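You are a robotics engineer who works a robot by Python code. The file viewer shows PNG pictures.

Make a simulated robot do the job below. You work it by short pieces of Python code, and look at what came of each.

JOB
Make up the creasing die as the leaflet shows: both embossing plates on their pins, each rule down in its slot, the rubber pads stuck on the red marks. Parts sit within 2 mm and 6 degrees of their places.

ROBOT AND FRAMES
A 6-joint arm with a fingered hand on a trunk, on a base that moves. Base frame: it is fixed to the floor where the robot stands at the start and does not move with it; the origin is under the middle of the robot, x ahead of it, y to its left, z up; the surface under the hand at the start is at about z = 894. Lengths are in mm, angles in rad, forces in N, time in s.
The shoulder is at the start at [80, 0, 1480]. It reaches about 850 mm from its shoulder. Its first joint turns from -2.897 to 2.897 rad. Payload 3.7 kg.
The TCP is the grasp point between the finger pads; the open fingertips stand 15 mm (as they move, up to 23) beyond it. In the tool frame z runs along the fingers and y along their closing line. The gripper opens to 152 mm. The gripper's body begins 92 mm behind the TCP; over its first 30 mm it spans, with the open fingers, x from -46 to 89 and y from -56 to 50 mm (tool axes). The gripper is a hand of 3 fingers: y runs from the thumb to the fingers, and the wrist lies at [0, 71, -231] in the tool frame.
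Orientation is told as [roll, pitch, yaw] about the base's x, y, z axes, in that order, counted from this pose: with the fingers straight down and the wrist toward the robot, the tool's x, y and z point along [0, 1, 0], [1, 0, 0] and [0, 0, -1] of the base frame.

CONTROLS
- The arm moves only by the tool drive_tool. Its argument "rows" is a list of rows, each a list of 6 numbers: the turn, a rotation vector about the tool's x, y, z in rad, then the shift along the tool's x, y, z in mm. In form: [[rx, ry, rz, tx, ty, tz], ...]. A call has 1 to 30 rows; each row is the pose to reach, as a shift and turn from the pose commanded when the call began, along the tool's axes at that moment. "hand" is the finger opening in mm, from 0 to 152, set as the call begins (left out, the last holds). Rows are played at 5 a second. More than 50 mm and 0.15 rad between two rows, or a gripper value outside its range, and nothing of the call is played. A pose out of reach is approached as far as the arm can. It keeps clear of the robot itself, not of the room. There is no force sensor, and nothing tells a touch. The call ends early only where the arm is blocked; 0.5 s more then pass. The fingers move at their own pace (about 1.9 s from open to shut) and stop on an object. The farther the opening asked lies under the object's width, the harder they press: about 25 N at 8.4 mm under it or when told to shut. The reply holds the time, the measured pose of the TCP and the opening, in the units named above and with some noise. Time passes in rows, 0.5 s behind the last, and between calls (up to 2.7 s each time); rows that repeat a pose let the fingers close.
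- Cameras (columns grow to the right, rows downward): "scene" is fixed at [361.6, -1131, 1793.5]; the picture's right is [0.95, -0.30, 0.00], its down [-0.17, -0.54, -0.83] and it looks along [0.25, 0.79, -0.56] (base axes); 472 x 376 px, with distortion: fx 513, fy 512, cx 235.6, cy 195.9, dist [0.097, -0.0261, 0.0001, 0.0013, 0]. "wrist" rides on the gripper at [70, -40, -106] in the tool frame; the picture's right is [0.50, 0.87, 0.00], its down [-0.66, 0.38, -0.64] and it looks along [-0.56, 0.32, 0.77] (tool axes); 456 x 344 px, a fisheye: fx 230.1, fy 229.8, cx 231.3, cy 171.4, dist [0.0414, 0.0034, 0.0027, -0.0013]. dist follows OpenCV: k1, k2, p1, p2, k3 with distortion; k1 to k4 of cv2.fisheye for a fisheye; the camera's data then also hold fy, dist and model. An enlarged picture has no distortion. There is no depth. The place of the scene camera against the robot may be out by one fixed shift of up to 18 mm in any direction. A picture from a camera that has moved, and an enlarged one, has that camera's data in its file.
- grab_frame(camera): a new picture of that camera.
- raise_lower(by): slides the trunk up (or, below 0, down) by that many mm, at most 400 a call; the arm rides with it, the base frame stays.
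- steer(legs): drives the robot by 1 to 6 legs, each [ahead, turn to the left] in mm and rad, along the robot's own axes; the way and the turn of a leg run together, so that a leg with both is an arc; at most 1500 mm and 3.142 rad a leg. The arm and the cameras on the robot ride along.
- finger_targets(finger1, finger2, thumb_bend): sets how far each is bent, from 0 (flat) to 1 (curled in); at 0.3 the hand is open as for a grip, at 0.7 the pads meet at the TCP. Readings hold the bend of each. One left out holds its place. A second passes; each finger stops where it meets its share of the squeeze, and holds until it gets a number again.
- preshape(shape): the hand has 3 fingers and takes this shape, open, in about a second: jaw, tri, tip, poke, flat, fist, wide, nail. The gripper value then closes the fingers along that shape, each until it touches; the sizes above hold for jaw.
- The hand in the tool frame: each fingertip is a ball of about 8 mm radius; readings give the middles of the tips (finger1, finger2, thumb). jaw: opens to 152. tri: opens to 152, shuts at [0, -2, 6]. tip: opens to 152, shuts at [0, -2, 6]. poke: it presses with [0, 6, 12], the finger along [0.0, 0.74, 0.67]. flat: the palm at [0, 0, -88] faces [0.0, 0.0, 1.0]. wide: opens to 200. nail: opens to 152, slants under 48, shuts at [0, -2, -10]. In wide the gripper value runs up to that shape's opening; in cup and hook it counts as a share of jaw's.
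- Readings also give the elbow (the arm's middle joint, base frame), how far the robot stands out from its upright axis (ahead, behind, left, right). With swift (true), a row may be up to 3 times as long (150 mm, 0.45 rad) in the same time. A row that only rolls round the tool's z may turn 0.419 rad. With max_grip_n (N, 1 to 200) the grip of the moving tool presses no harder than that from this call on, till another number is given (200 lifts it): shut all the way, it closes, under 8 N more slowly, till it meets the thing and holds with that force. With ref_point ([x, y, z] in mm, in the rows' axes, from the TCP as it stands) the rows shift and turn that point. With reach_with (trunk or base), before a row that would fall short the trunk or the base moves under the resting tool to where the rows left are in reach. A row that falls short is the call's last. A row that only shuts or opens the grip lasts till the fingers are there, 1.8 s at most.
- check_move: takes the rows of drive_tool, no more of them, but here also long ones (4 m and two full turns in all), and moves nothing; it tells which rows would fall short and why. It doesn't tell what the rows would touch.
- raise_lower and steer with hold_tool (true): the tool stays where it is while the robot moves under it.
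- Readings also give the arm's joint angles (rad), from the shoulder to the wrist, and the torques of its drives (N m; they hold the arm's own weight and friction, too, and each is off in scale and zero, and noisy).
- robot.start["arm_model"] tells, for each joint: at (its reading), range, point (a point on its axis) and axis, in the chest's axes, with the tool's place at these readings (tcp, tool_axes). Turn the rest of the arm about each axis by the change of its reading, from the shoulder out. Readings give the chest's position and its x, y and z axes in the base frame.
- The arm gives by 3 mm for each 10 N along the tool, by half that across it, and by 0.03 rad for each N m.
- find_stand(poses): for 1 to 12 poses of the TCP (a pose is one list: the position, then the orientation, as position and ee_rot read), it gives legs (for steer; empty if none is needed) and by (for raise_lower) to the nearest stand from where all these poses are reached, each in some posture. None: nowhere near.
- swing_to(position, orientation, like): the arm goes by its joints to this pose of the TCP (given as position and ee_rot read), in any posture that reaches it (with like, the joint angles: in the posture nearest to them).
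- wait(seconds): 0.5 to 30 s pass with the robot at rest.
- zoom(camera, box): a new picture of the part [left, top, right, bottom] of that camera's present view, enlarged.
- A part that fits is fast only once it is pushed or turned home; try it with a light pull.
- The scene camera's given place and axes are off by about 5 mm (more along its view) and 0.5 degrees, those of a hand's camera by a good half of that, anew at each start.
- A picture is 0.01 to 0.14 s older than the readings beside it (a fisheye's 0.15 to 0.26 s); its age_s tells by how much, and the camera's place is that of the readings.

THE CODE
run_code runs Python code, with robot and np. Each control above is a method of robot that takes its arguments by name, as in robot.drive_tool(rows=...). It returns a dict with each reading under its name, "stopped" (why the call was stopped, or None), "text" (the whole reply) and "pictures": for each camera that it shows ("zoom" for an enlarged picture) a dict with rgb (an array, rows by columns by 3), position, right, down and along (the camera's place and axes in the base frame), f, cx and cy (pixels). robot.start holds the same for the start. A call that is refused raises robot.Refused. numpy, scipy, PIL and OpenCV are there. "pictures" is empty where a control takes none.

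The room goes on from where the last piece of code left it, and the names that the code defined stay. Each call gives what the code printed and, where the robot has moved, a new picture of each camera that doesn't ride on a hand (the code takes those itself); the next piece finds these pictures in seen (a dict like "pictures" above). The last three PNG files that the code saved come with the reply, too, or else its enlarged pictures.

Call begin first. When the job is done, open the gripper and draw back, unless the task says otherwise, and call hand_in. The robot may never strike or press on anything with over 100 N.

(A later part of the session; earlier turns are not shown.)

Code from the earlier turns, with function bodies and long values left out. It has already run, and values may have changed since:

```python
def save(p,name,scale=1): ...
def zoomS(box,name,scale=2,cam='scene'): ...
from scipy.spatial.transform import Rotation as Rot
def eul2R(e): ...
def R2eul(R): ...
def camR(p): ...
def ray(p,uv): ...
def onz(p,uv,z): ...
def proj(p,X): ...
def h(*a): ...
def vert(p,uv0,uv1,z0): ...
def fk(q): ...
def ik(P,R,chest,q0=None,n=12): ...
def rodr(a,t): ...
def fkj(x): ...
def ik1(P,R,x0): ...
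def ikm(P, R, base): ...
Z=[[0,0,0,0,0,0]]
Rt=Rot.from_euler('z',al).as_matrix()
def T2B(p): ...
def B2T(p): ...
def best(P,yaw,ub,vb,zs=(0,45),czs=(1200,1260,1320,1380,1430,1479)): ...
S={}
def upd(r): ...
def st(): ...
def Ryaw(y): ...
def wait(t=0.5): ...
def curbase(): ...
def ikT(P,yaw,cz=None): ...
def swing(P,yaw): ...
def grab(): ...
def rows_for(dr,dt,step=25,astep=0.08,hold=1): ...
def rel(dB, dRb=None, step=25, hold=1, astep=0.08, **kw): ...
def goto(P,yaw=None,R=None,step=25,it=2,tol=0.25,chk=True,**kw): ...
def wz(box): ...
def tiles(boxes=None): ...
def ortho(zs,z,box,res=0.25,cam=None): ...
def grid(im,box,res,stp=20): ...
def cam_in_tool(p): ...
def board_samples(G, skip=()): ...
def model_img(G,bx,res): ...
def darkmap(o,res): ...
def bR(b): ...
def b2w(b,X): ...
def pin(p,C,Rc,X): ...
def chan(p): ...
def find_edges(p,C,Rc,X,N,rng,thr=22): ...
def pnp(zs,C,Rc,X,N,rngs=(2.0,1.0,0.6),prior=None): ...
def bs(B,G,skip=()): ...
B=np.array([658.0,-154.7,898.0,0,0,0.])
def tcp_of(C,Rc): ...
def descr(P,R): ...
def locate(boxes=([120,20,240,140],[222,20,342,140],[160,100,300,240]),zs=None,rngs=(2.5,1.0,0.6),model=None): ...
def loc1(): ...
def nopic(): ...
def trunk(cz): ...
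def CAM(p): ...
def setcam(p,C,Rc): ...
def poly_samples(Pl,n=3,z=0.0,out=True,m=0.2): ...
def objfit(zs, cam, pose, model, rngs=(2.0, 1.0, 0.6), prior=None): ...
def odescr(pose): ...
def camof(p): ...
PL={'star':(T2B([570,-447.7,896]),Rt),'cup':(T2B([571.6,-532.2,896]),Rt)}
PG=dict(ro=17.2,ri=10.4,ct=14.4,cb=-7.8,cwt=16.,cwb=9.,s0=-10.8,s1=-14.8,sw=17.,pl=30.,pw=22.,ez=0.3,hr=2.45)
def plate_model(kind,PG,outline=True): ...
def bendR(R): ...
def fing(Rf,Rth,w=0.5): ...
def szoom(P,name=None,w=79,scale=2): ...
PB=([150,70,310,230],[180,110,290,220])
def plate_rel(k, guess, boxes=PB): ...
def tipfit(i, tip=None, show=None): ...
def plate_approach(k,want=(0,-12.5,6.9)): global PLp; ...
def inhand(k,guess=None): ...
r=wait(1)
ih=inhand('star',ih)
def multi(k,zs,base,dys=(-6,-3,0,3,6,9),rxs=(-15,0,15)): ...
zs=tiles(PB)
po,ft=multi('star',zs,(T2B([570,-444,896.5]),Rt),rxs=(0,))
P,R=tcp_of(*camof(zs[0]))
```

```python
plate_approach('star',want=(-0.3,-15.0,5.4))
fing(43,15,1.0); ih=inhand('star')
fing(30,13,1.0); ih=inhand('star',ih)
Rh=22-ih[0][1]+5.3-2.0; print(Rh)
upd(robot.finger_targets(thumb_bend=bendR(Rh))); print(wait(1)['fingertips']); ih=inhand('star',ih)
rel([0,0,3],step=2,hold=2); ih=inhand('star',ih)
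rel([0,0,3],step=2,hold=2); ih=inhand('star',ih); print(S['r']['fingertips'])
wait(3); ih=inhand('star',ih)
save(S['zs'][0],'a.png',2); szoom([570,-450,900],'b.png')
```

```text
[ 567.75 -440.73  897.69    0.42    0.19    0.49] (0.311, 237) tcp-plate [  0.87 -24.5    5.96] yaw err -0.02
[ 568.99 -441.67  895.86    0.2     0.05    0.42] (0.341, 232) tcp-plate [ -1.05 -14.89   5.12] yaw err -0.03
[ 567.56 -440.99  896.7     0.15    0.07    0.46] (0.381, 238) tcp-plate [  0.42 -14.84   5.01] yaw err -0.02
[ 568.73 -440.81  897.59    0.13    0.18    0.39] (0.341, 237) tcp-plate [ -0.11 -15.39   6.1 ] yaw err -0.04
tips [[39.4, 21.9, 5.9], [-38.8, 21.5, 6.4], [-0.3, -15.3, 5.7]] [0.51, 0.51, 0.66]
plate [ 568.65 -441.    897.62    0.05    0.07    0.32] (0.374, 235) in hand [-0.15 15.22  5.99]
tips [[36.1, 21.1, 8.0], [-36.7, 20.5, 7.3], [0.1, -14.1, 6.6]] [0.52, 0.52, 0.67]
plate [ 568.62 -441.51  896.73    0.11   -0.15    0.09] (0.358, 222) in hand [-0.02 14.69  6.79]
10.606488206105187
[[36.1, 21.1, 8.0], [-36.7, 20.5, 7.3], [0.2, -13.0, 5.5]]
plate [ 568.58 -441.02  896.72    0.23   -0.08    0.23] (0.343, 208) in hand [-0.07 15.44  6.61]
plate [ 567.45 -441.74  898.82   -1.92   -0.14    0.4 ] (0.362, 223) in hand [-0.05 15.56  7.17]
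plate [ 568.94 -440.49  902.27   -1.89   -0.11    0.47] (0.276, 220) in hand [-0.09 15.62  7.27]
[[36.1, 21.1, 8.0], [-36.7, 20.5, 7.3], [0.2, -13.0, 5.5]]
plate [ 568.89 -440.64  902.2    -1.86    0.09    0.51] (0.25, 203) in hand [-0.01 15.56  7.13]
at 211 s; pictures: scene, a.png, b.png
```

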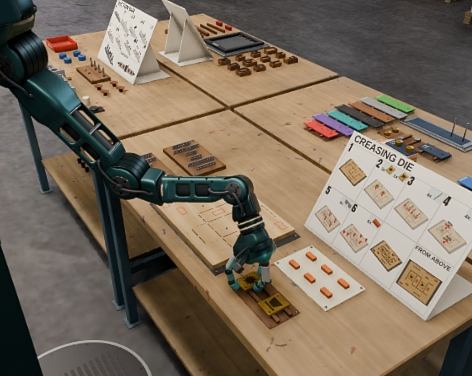

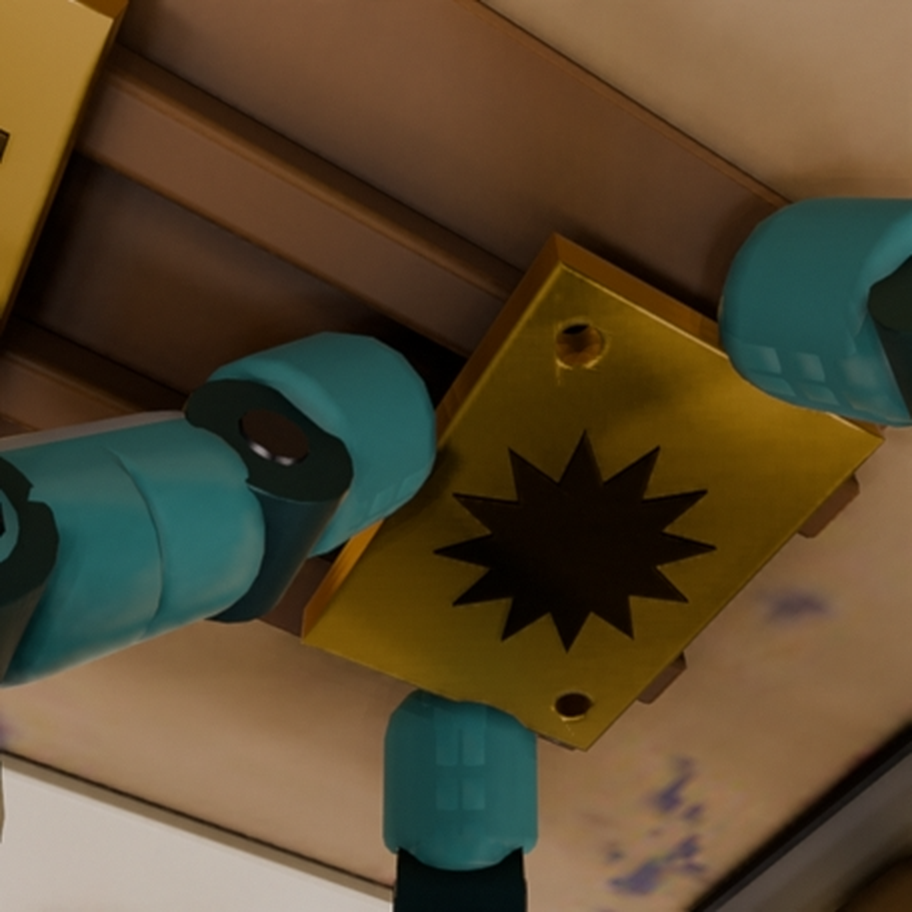

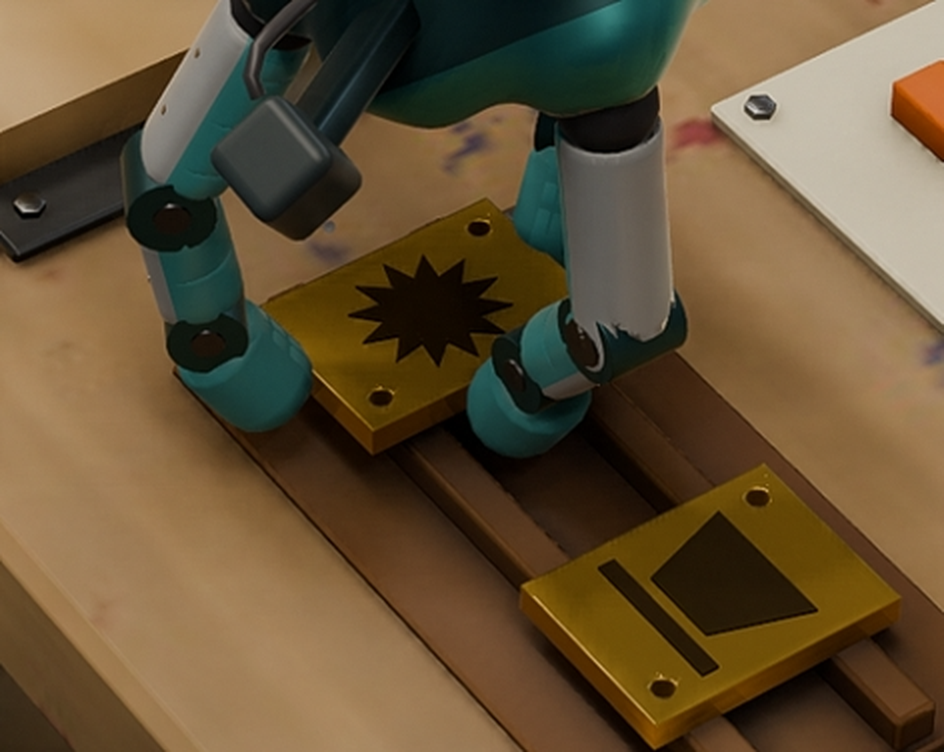

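```python
rel([0,0,22],step=6); ih=inhand('star',ih)
goto([658,-235.3,930],90,step=12,it=1); wait(1); st()
BB=([130,0,240,110],[230,0,340,110],[90,40,370,260])
def plate_on_board(k,ih,extra=True):
    d=locate(BB); f0=S['fit']; zb=S['zs']; cam=(S['C'],S['Rc']); P,R=S['vP'],S['vR']
    zs=tiles(PB); po,ft,ce=objfit(zs,cam,(P+R@ih[0],R@ih[1]),plate_model(k,PG),rngs=(2.0,1.2,0.6),prior=np.array([.02,.02,.02,.05,.05,.02]))
    S['zp']=zs; ih=(R.T@(po[0]-P),R.T@po[1]); tgt=B[:3]+[0,65 if k=='cup' else -65,0]
    H=np.array([B2T(po[0]+po[1]@[23*s,15*s,-6])-tgt-[23*s,15*s,0] for s in (1,-1)])
    print('tcp',d,f0,'plate',odescr(po)-np.r_[tgt,0,0,0],ft,'holes',H.ravel(),'ih',ih[0]); return ih,H,odescr(po)
ih,H,od=plate_on_board('star',ih)
save(S['zs'][2],'a.png',2); szoom([658,-220,905],'b.png')
```

```text
plate [ 568.69 -440.92  923.7    -1.96   -0.05    0.4 ] (0.246, 208) in hand [-0.09 15.64  7.27]
T [ 656.16 -234.72  929.3 ] rp [-0.001, 0.0] yawT 90.01 q [ 0.31  0.44  1.45 -0.66 -1.63 -2.01] cz 1402.5 w 33.5 t 217.9
tcp [ 656.67 -235.19  929.5    -0.18   -0.11   90.02] (np.float64(0.117), 390) plate [-1.14  0.23 24.14 -1.49 -0.23 -0.03] (0.288, 207) holes [-1.09  0.06 17.85 -1.14  0.09 18.43] ih [-0.18 15.71  7.39]
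at 218 s; pictures: scene, a.png, b.png
```

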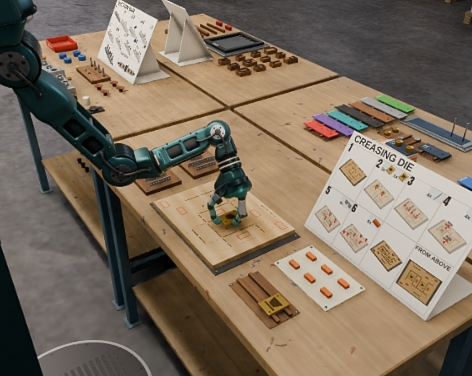

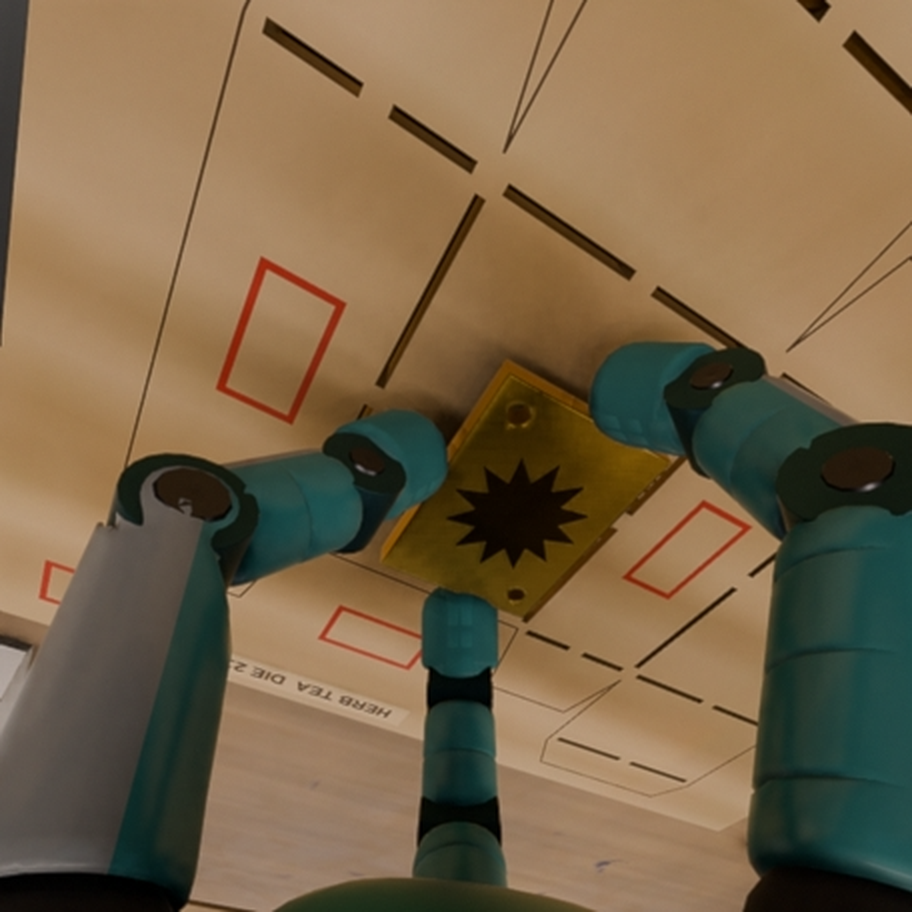

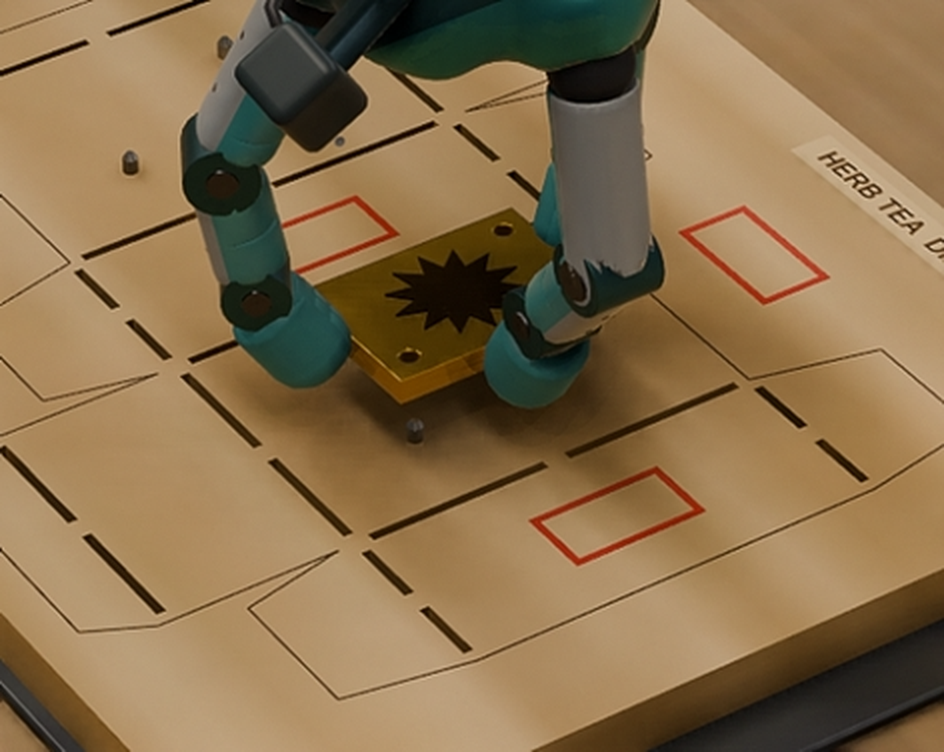

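```python
def plate_down(k,ih,H,zs=(8,7.3)):
    for i in range(6):
        e=-H.mean(0); zt=7.5; e[2]+=zt
        if abs(e[2])<1.2 and np.hypot(e[0],e[1])<0.55: break
        if abs(e[2])<0.7: e[2]=0
        rel(e,step=3,hold=3); ih,H,od=plate_on_board(k,ih)
    return ih,H
ih,H=plate_down('star',ih,H)
save(S['zp'][0],'a.png',2); szoom([658,-220,905],'b.png')
```

```text
tcp [ 657.91 -234.82  919.     -0.16   -0.11   90.04] (np.float64(0.126), 375) plate [ 0.2   0.7  13.48 -1.75 -0.45 -0.1 ] (0.232, 203) holes [0.29 0.48 7.21 0.2  0.56 7.75] ih [-0.28 15.81  7.55]
tcp [ 657.35 -235.84  919.48   -0.18   -0.11   90.02] (np.float64(0.12), 369) plate [-0.32 -0.29 13.91 -1.74 -0.48 -0.11] (0.24, 207) holes [-0.23 -0.52  7.66 -0.32 -0.42  8.17] ih [-0.31 15.84  7.6 ]
at 220 s; pictures: scene, a.png, b.png
```

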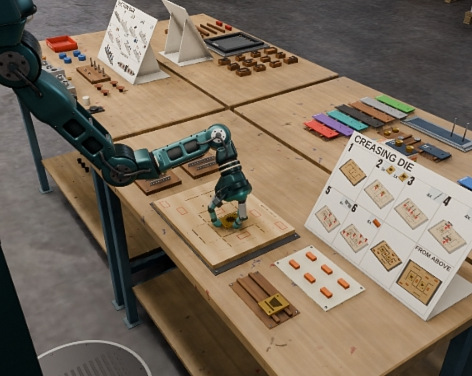

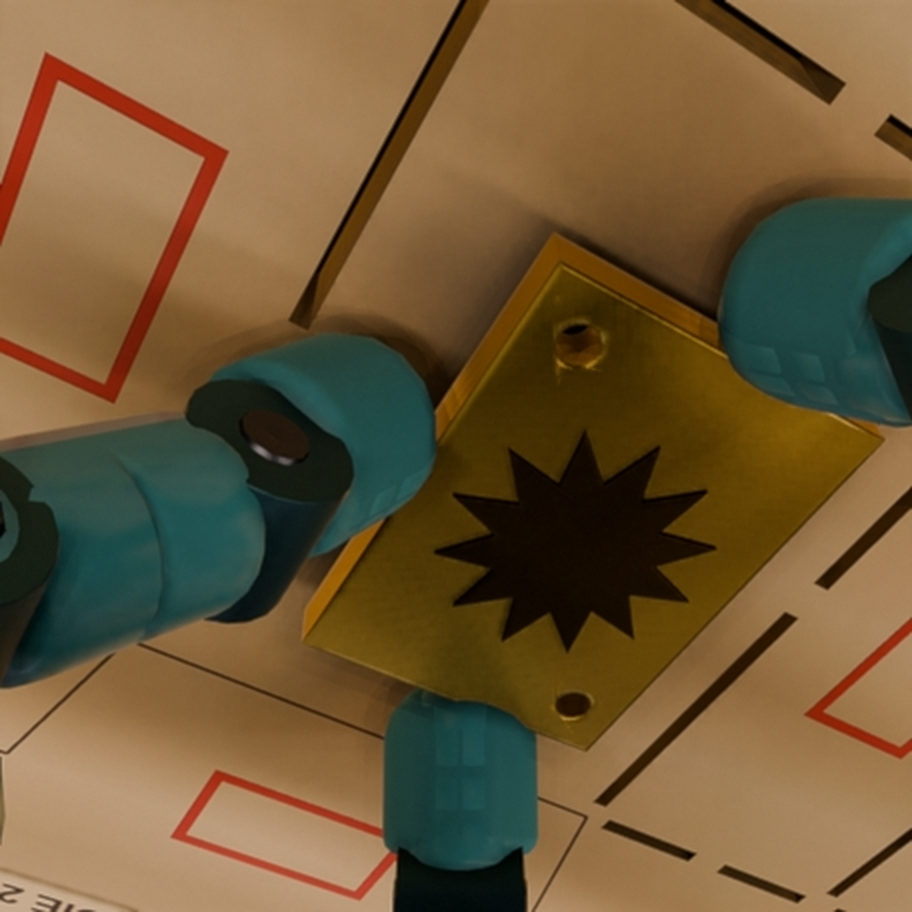

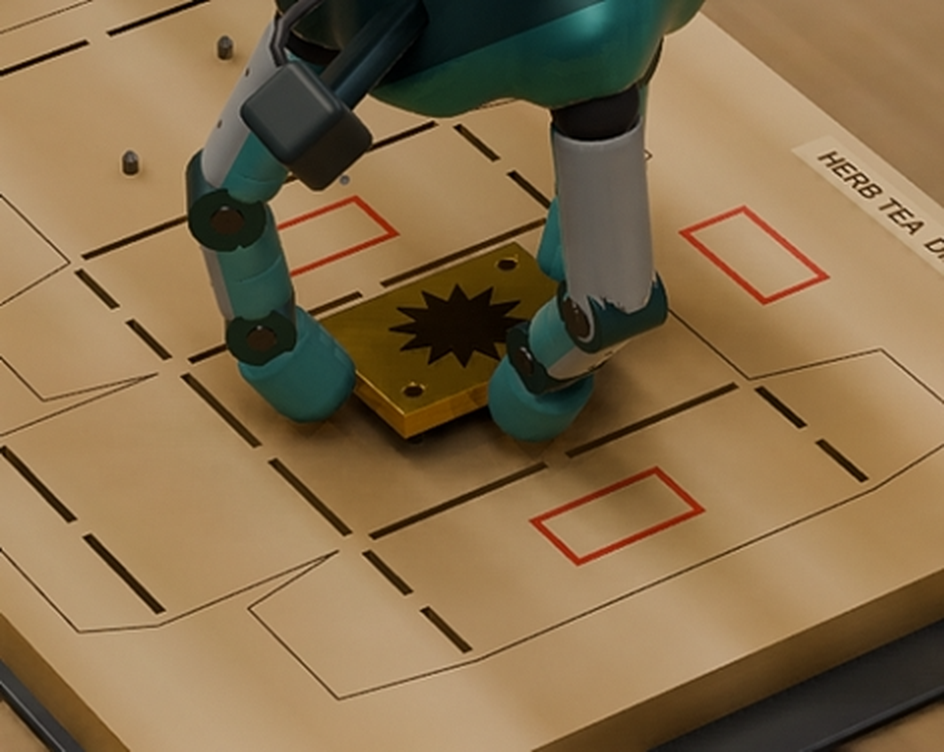

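```python
for i in range(3):
    rel([0,0,-1.5],hold=3); ih,H,od=plate_on_board('star',ih); print(S['r']['fingertips'])
save(S['zp'][0],'a.png',2); szoom([658,-220,905],'b.png')
```

```text
tcp [ 657.63 -235.86  917.79   -0.19   -0.1    90.03] (np.float64(0.116), 364) plate [-0.07 -0.33 12.26 -1.79 -0.45 -0.11] (0.255, 202) holes [ 0.03 -0.57  5.98 -0.07 -0.47  6.53] ih [-0.29 15.82  7.57]
[[36.1, 21.1, 8.0], [-36.7, 20.5, 7.3], [-0.2, -11.5, 5.8]]
tcp [ 657.64 -235.86  916.44   -0.19   -0.12   90.03] (np.float64(0.118), 359) plate [-0.04 -0.32 10.97 -1.42 -0.47 -0.03] (0.268, 208) holes [ 0.03 -0.47  4.79 -0.03 -0.46  5.13] ih [-0.3  15.82  7.51]
[[36.1, 21.1, 8.0], [-36.7, 20.5, 7.3], [-0.2, -11.5, 5.8]]
tcp [ 657.54 -235.8   916.07   -0.01   -0.19   90.04] (np.float64(0.11), 359) plate [-0.05 -0.42 10.4   0.25 -0.14 -0.05] (0.25, 211) holes [-0.01 -0.4   4.53 -0.07 -0.38  4.26] ih [-0.42 15.66  7.72]
[[35.2, 20.6, 8.4], [-36.7, 20.5, 7.3], [0.1, -12.1, 6.9]]
at 223 s; pictures: scene, a.png, b.png
```

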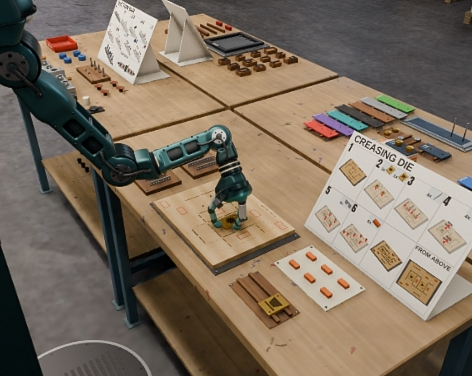

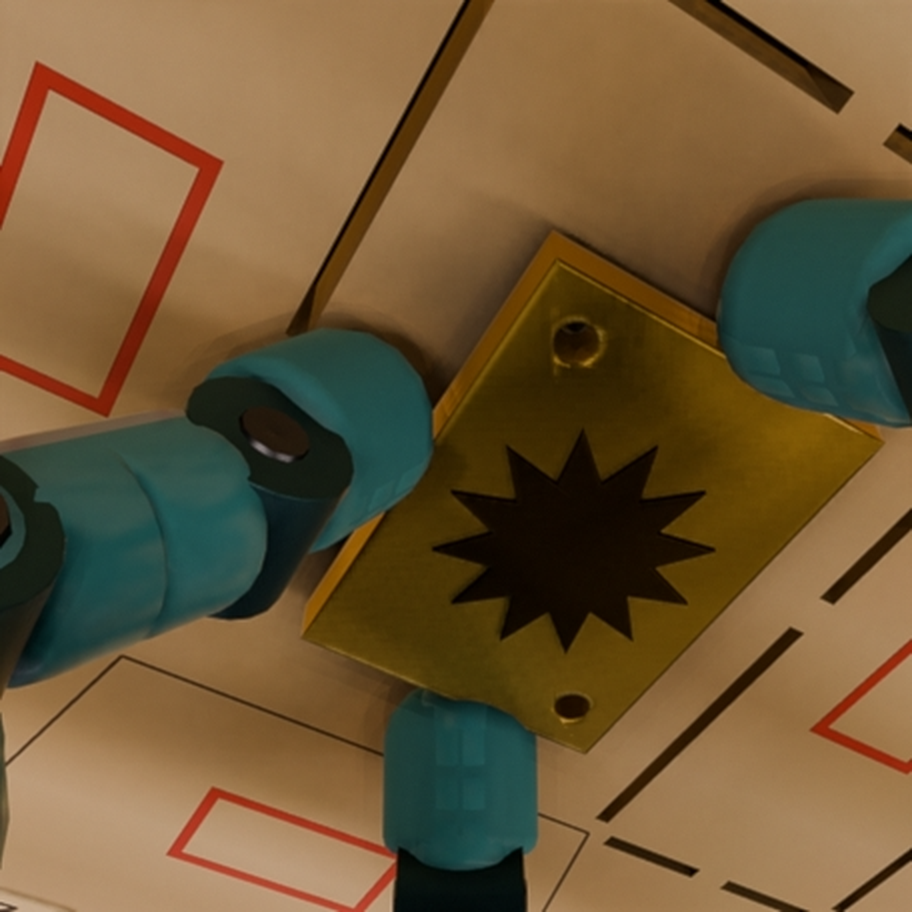

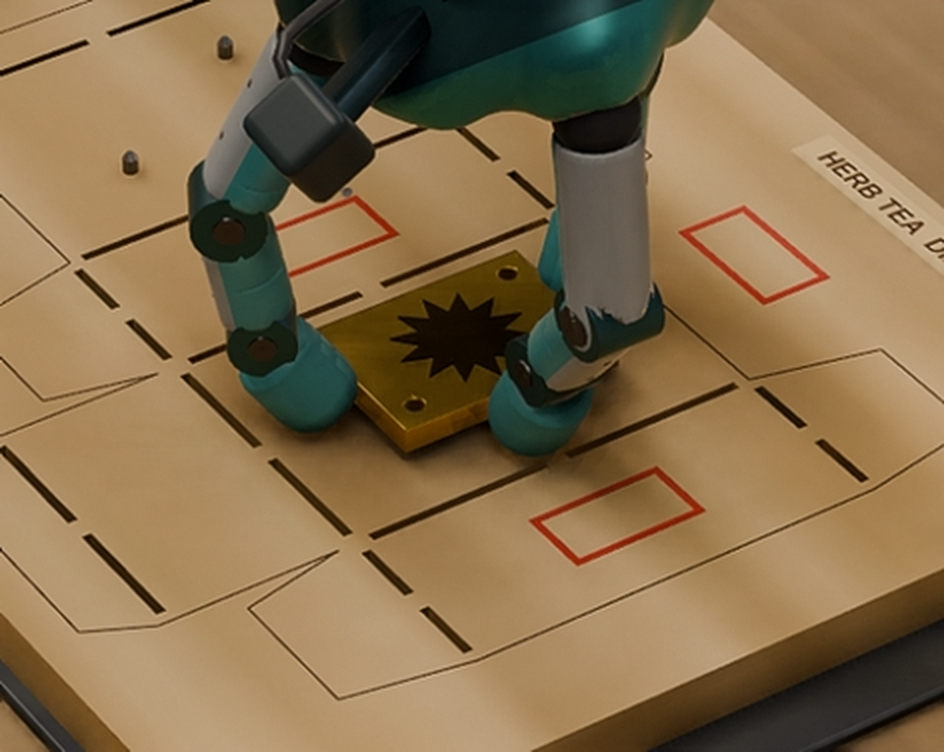

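```python
fing(48,19,1.5)
rel([0,0,3],hold=2)
ih2=(ih[0]+[0,0,6],ih[1])
ih2,H,od=plate_on_board('star',ih2)
save(S['zp'][0],'a.png',2); szoom([658,-220,905],'b.png')
```

```text
tips [[41.4, 24.0, 8.4], [-41.3, 22.9, 7.2], [-0.2, -21.9, 7.2]] [0.49, 0.49, 0.64]
tcp [ 658.24 -235.66  917.66   -0.17   -0.15   90.04] (np.float64(0.123), 352) plate [ 0.82  0.34  5.19 -0.23 -0.92 -0.07] (0.235, 223) holes [ 0.95  0.3  -0.49  0.88  0.33 -1.14] ih [-0.55 16.26 14.51]
at 227 s; pictures: scene, a.png, b.png
```

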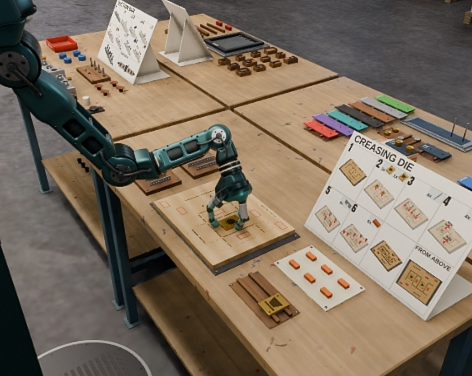

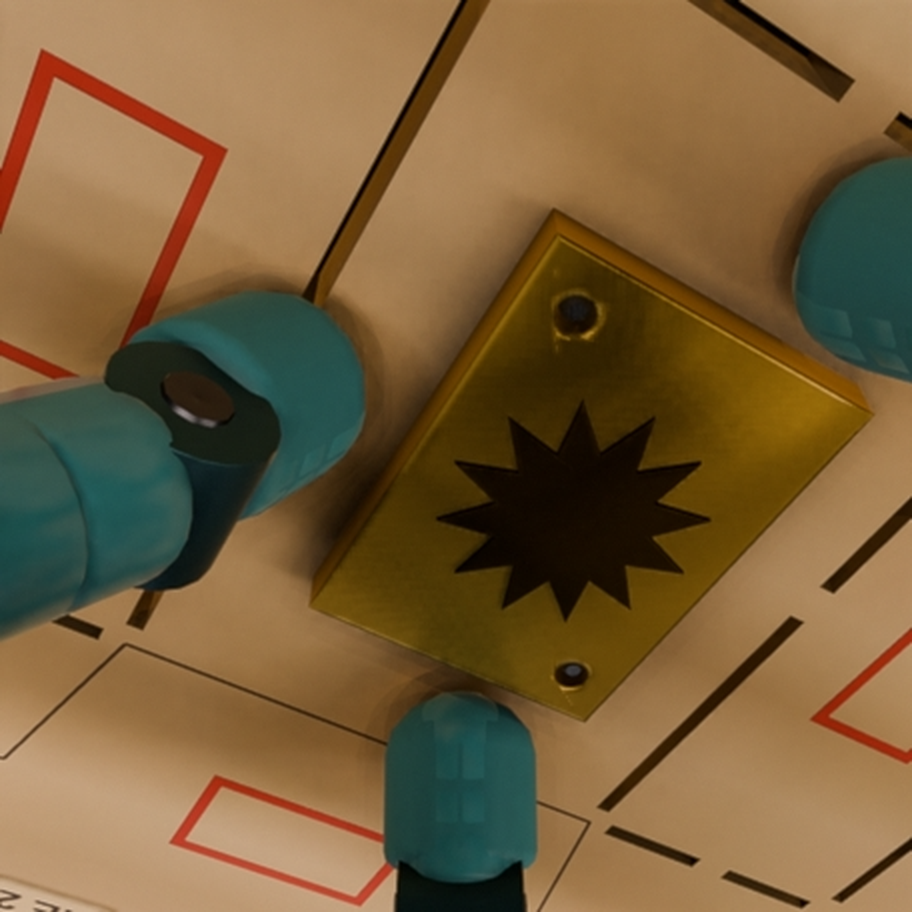

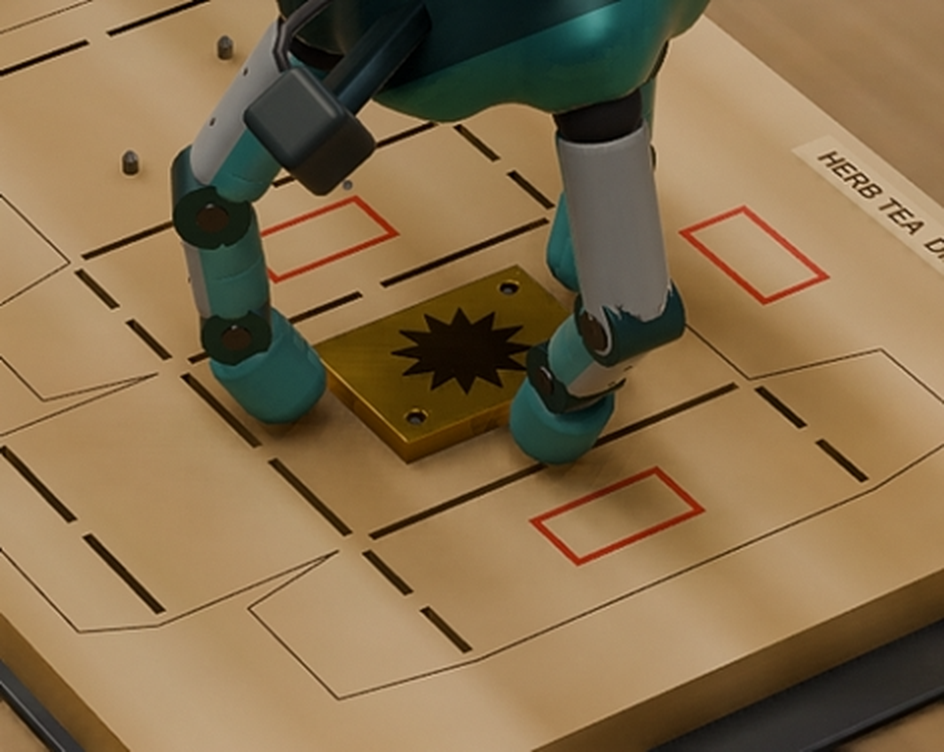

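```python
def press_plate(k):
    c=B[:3]+[0,65 if k=='cup' else -65,0]
    rel([0,0,14],step=8); upd(robot.drive_tool(rows=Z*8,hand=14))
    d=locate(BB); rel([c[0]-d[0],c[1]-d[1],923.5-d[2]],step=6,hold=3); d=locate(BB); print(d,S['r']['joint torques'])
    cz=d[2]
    for dz in (-2.5,-2,-2):
        rel([0,0,dz],step=1,hold=3); cz+=dz; d=locate(BB); print('cmd %.1f'%cz,d,S['r']['joint torques'])
    rel([0,0,25],step=8)
press_plate('star')
fing(50,22,0)
goto([570.5,-546.8,945],90,it=1); wait(1.5); st()
goto([570.5,-546.8,922],90,it=1); wait(1); st()
PL['cup']=(T2B([571,-531.7,896.5]),Rt)
po,ft,P,R=plate_rel('cup',PL['cup']); print(odescr(po),ft,descr(P,R),'tcp-plate',B2T(P-po[0]),S['r']['fingertips']); PL['cup']=po
save(S['zs'][0],'a.png',2); szoom([658,-220,905],'b.png')
```

```text
[ 657.43 -220.28  923.62   -0.2    -0.09   90.  ] [0.16, 15.97, 1.13, 6.82, -0.55, 0.19, -0.1]
cmd 921.1 [ 658.31 -219.91  921.73   -0.2    -0.12   90.  ] [0.36, 15.05, 1.33, 6.98, -0.61, 0.18, -0.12]
cmd 919.1 [ 658.06 -219.79  921.24   -0.21   -0.1    90.01] [0.38, 13.12, 0.65, 5.25, -0.26, 0.25, -0.01]
cmd 917.1 [ 657.8  -219.95  921.1    -0.38    0.07   90.03] [0.72, 11.41, 1.37, 4.09, 0.06, -0.05, -0.01]
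tips [[31.2, 18.0, 6.3], [-31.4, 18.3, 6.2], [0.4, -23.4, 6.3]] [0.55, 0.55, 0.62]
T [ 568.04 -546.64  945.5 ] rp [0.004, 0.001] yawT 90.07 q [ 0.93  0.92  0.61 -0.48 -0.99 -2.35] cz 1401.0 w 49.7 t 242.8
Traceback (most recent call last):
  File "code36", line 13, in <module>
    goto([570.5,-546.8,922],90,it=1); wait(1); st()
    ~~~~^^^^^^^^^^^^^^^^^^^^^^^^^^^^
  File "code13", line 19, in goto
    assert m>0.0,('ik',rw,x,m)
           ^^^^^
AssertionError: ('ik', [-0.0010024472345911, -0.0039993869936784466, 0.0012223448915481105, -2.5566201473164925, -0.1373755992140318, 23.490110592965422], None, -9)
at 243 s; pictures: scene, 574_zoom.png, 575_zoom.png, 576_zoom.png
```

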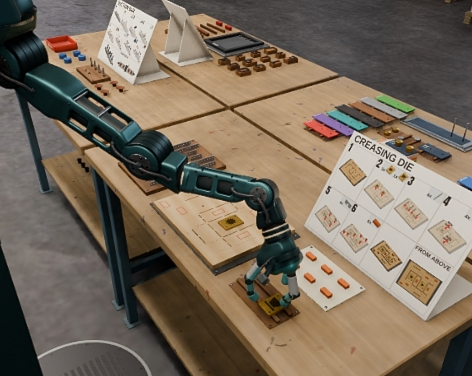

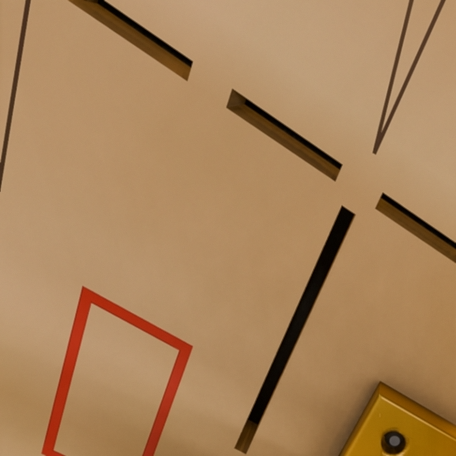

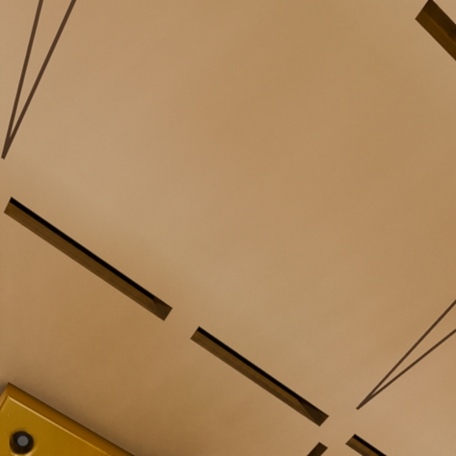

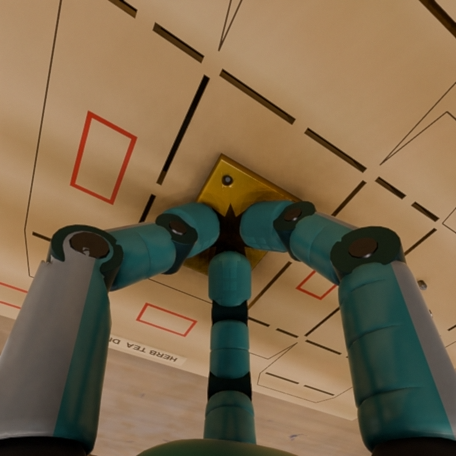

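```python
print(ikT([570.5,-546.8,902],90,1320))
trunk(1320); st()
goto([570.5,-546.8,922],90,it=1); wait(1); st()
PL['cup']=(T2B([571,-531.7,896.5]),Rt)
po,ft,P,R=plate_rel('cup',PL['cup']); print(odescr(po),ft,descr(P,R),'tcp-plate',B2T(P-po[0]),S['r']['fingertips']); PL['cup']=po
save(S['zs'][0],'a.png',2); szoom([570,-535,905],'b.png')
```

```text
(array([ 0.93,  0.91,  0.78, -0.44, -1.13, -2.43]), np.float64(0.576124706873903))
T [ 568.22 -546.38  946.  ] rp [0.004, 0.001] yawT 90.07 q [ 0.93  0.92  0.93 -0.41 -1.28 -2.5 ] cz 1319.7 w 49.7 t 244.6
T [ 571.67 -545.63  922.6 ] rp [0.004, 0.001] yawT 90.07 q [ 0.92  0.91  0.85 -0.43 -1.2  -2.46] cz 1319.7 w 49.7 t 246.1
[ 571.98 -530.21  896.38    0.76   -0.24   -0.  ] (0.215, 206) [ 571.68 -544.48  922.23    0.04    0.13   90.04] tcp-plate [ -0.3  -14.27  25.86] [[42.1, 25.0, 6.1], [-42.9, 25.8, 6.3], [0.4, -23.4, 6.3]]
at 246 s; pictures: scene, a.png, b.png
```

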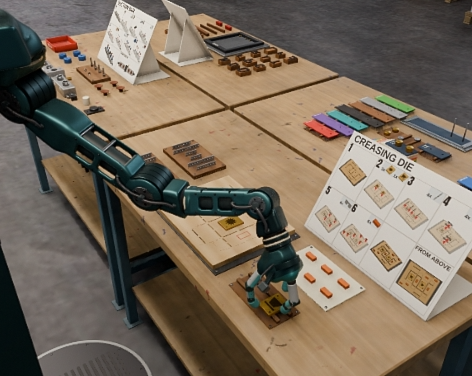

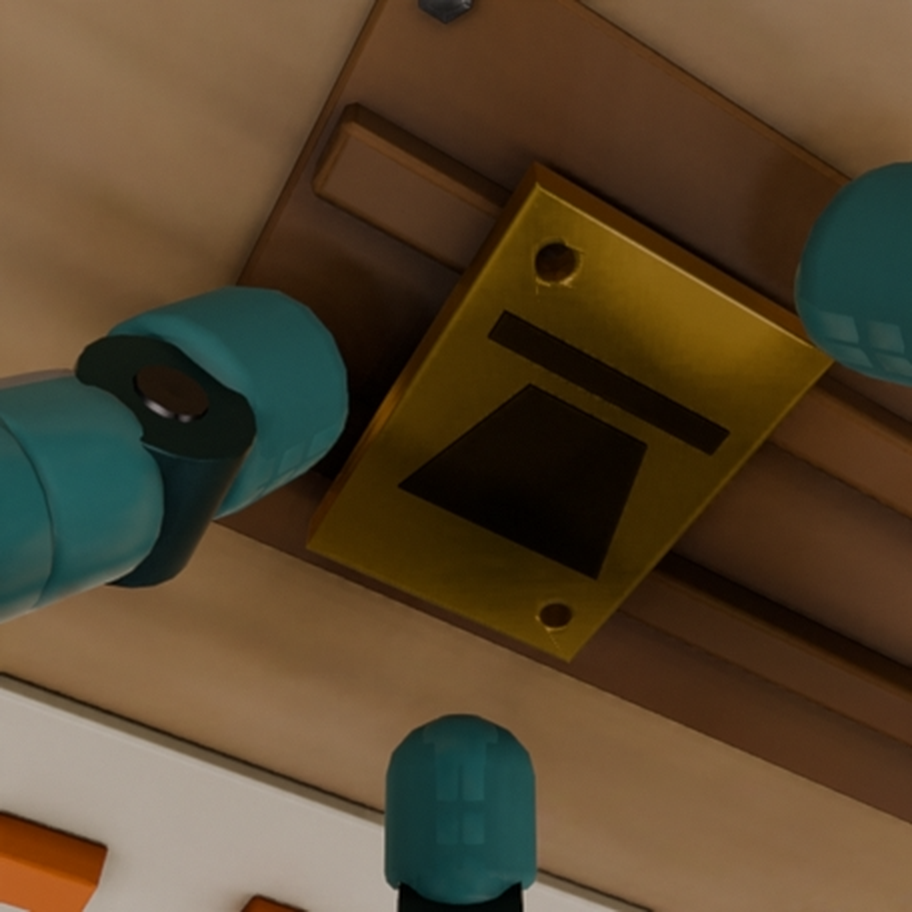

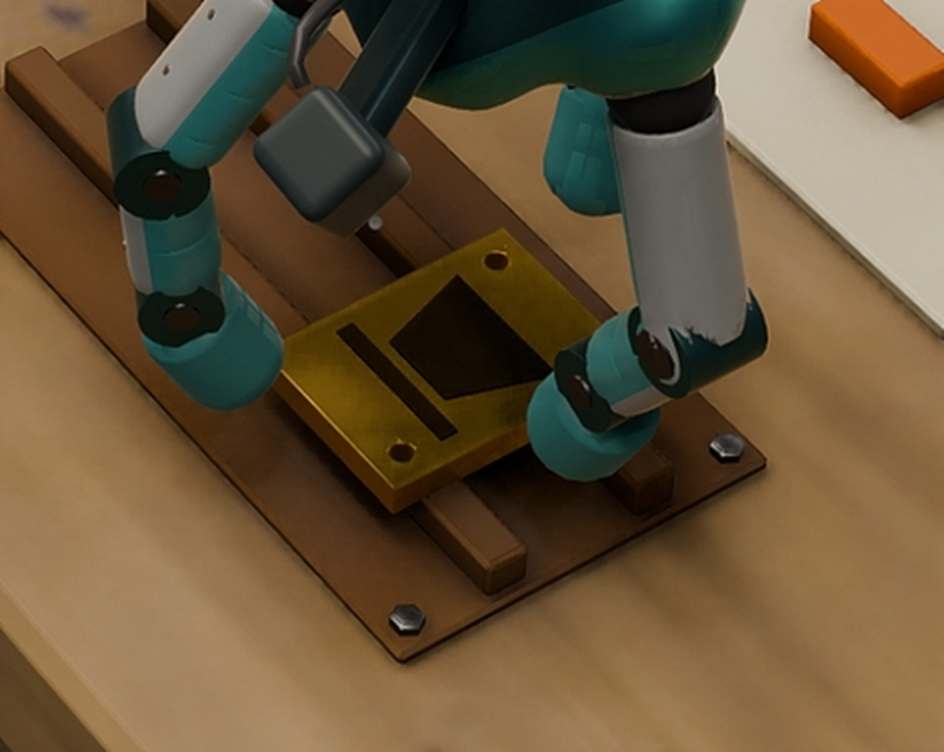

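```python
plate_approach('cup',want=(-0.3,-15.0,5.7))
fing(43,15,1.5); ih=inhand('cup')
fing(30,13,1.0); ih=inhand('cup',ih)
Rh=max(9.5,22-ih[0][1]+5.3-2.0); print(Rh)
upd(robot.finger_targets(thumb_bend=bendR(Rh))); print(wait(1)['fingertips']); ih=inhand('cup',ih)
rel([0,0,3],step=2,hold=2); ih=inhand('cup',ih)
rel([0,0,3],step=2,hold=2); ih=inhand('cup',ih); print(S['r']['fingertips'])
wait(3); ih=inhand('cup',ih)
save(S['zs'][0],'a.png',2); szoom([570,-535,900],'b.png')
```

```text
[ 571.89 -530.3   896.58    0.55   -0.24   -0.07] (0.239, 218) tcp-plate [ -0.21 -14.17  25.65] yaw err -0.10
[ 571.45 -531.9   895.98    0.56    0.13   -0.04] (0.337, 223) tcp-plate [  0.83 -14.19   4.34] yaw err -0.01
[ 571.22 -530.76  896.33    0.58   -0.04   -0.06] (0.299, 242) tcp-plate [ -0.46 -16.03   5.13] yaw err -0.08
[ 572.4  -530.03  897.73    0.51   -0.02   -0.08] (0.275, 222) tcp-plate [ -1.22 -15.57   6.08] yaw err -0.09
tips [[38.4, 21.8, 6.8], [-40.3, 23.0, 5.6], [0.3, -15.6, 6.6]] [0.51, 0.5, 0.66]
plate [ 571.9  -530.7   897.82    0.58    0.01   -0.03] (0.314, 222) in hand [-0.61 14.86  5.95]
tips [[36.0, 21.2, 6.6], [-36.6, 21.1, 7.1], [0.2, -13.6, 6.3]] [0.53, 0.52, 0.67]
plate [ 571.21 -531.12  897.39    1.01   -0.06   -0.34] (0.314, 202) in hand [-0.02 14.48  6.62]
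10.822852237555814
[[36.0, 21.2, 6.6], [-36.6, 21.1, 7.1], [-0.4, -9.8, 5.7]]
plate [ 571.93 -529.74  896.39   -0.17   -2.05    0.17] (0.123, 102) in hand [-0.73 15.99  7.44]
plate [ 571.6  -527.28  898.67   -3.62   -0.49   -0.21] (0.248, 209) in hand [-0.15 18.7   7.16]
plate [ 568.05 -528.93  902.29   -4.79    0.21   -0.04] (0.231, 187) in hand [ 0.64 18.1   5.99]
[[36.0, 21.2, 6.6], [-36.6, 21.1, 7.1], [0.2, -8.6, 5.3]]
plate [ 568.7  -528.39  901.18   -3.76   -0.04    0.08] (0.29, 208) in hand [-0.07 18.75  7.18]
at 261 s; pictures: scene, a.png, b.png
```

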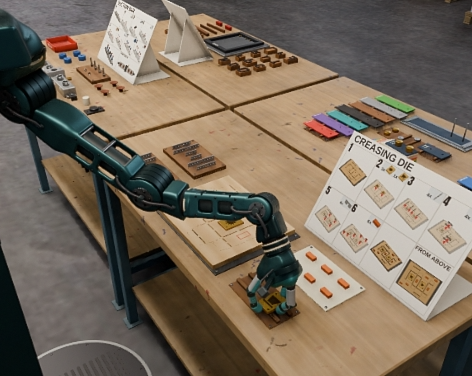

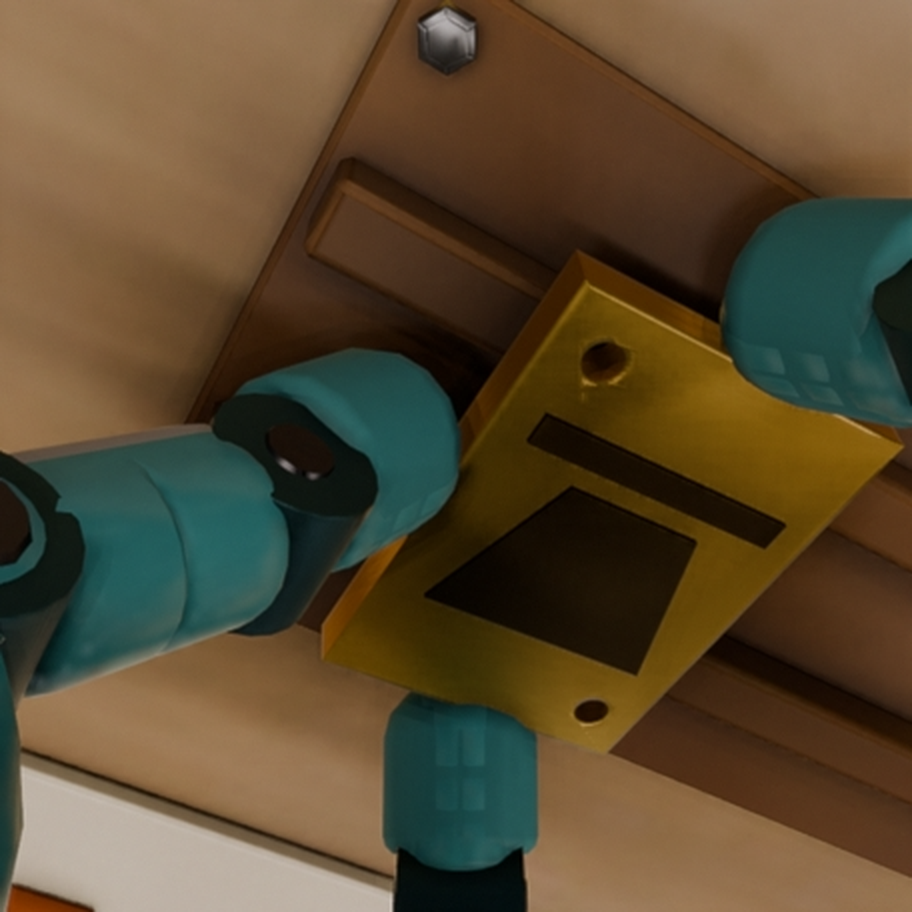

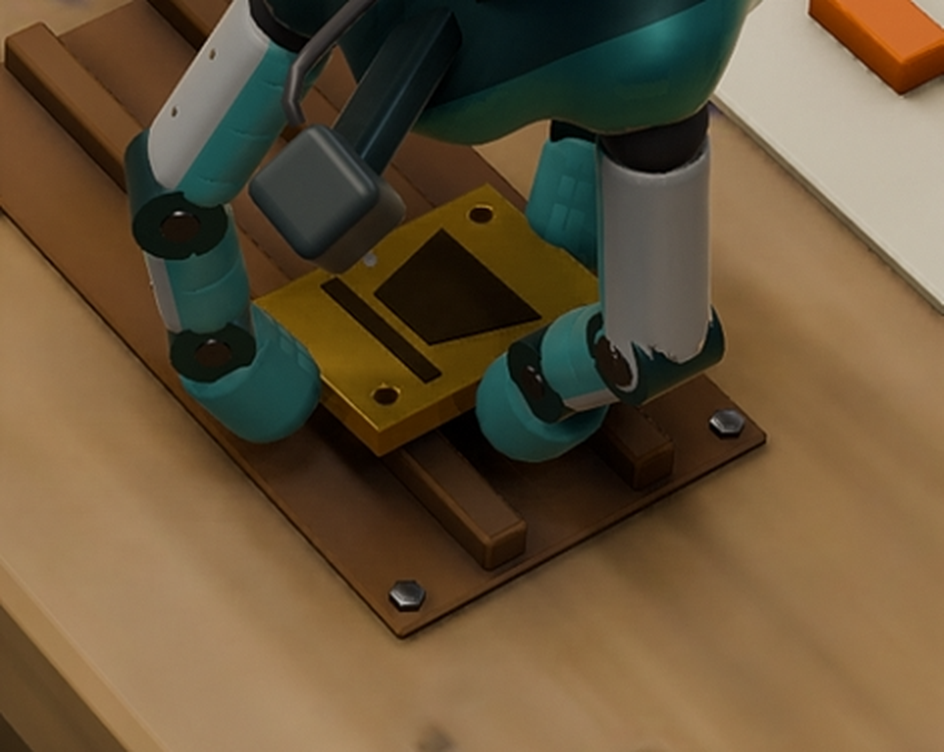

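```python
wait(3); ih=inhand('cup',ih); assert abs(ih[0][1]-18.75)<0.7
rel([0,0,30],step=6); ih=inhand('cup',ih)
goto([600,-400,940],90,step=12,it=1); trunk(1440); ih=inhand('cup',ih)
print(ikT([658,-108.4,916],90))
goto([658,-108.4,935],90,step=12,it=1); rel([0,0,0],[np.radians(3),0,0]); wait(1); st()
ih,H,od=plate_on_board('cup',ih)
save(S['zs'][2],'a.png',2); szoom([658,-90,905],'b.png')
```

```text
plate [ 568.68 -528.4   901.21   -3.76   -0.04    0.08] (0.28, 208) in hand [-0.05 18.74  7.15]
plate [ 568.65 -528.53  933.85   -4.74    0.37    0.09] (0.264, 183) in hand [ 0.56 18.13  5.96]
plate [ 598.94 -383.15  933.35   -5.16   -0.05    0.05] (0.184, 181) in hand [ 0.85 18.17  5.74]
(array([ 0.01,  0.37,  1.4 , -0.71, -1.71, -1.7 ]), np.float64(0.2992875512543749))
T [ 657.75 -107.85  937.5 ] rp [-0.004, -0.052] yawT 90.01 q [ 0.04  0.38  1.48 -0.66 -1.76 -1.77] cz 1437.8 w 31.4 t 279.2
tcp [ 658.95 -108.7   936.56   -0.33   -3.05   90.02] (np.float64(0.145), 322) plate [ 0.36 -0.39 33.63 -2.07  0.31  0.28] (0.197, 178) holes [ 0.22 -0.53 26.97  0.44 -0.69 28.3 ] ih [ 0.62 18.32  5.91]
at 279 s; pictures: scene, a.png, b.png
```

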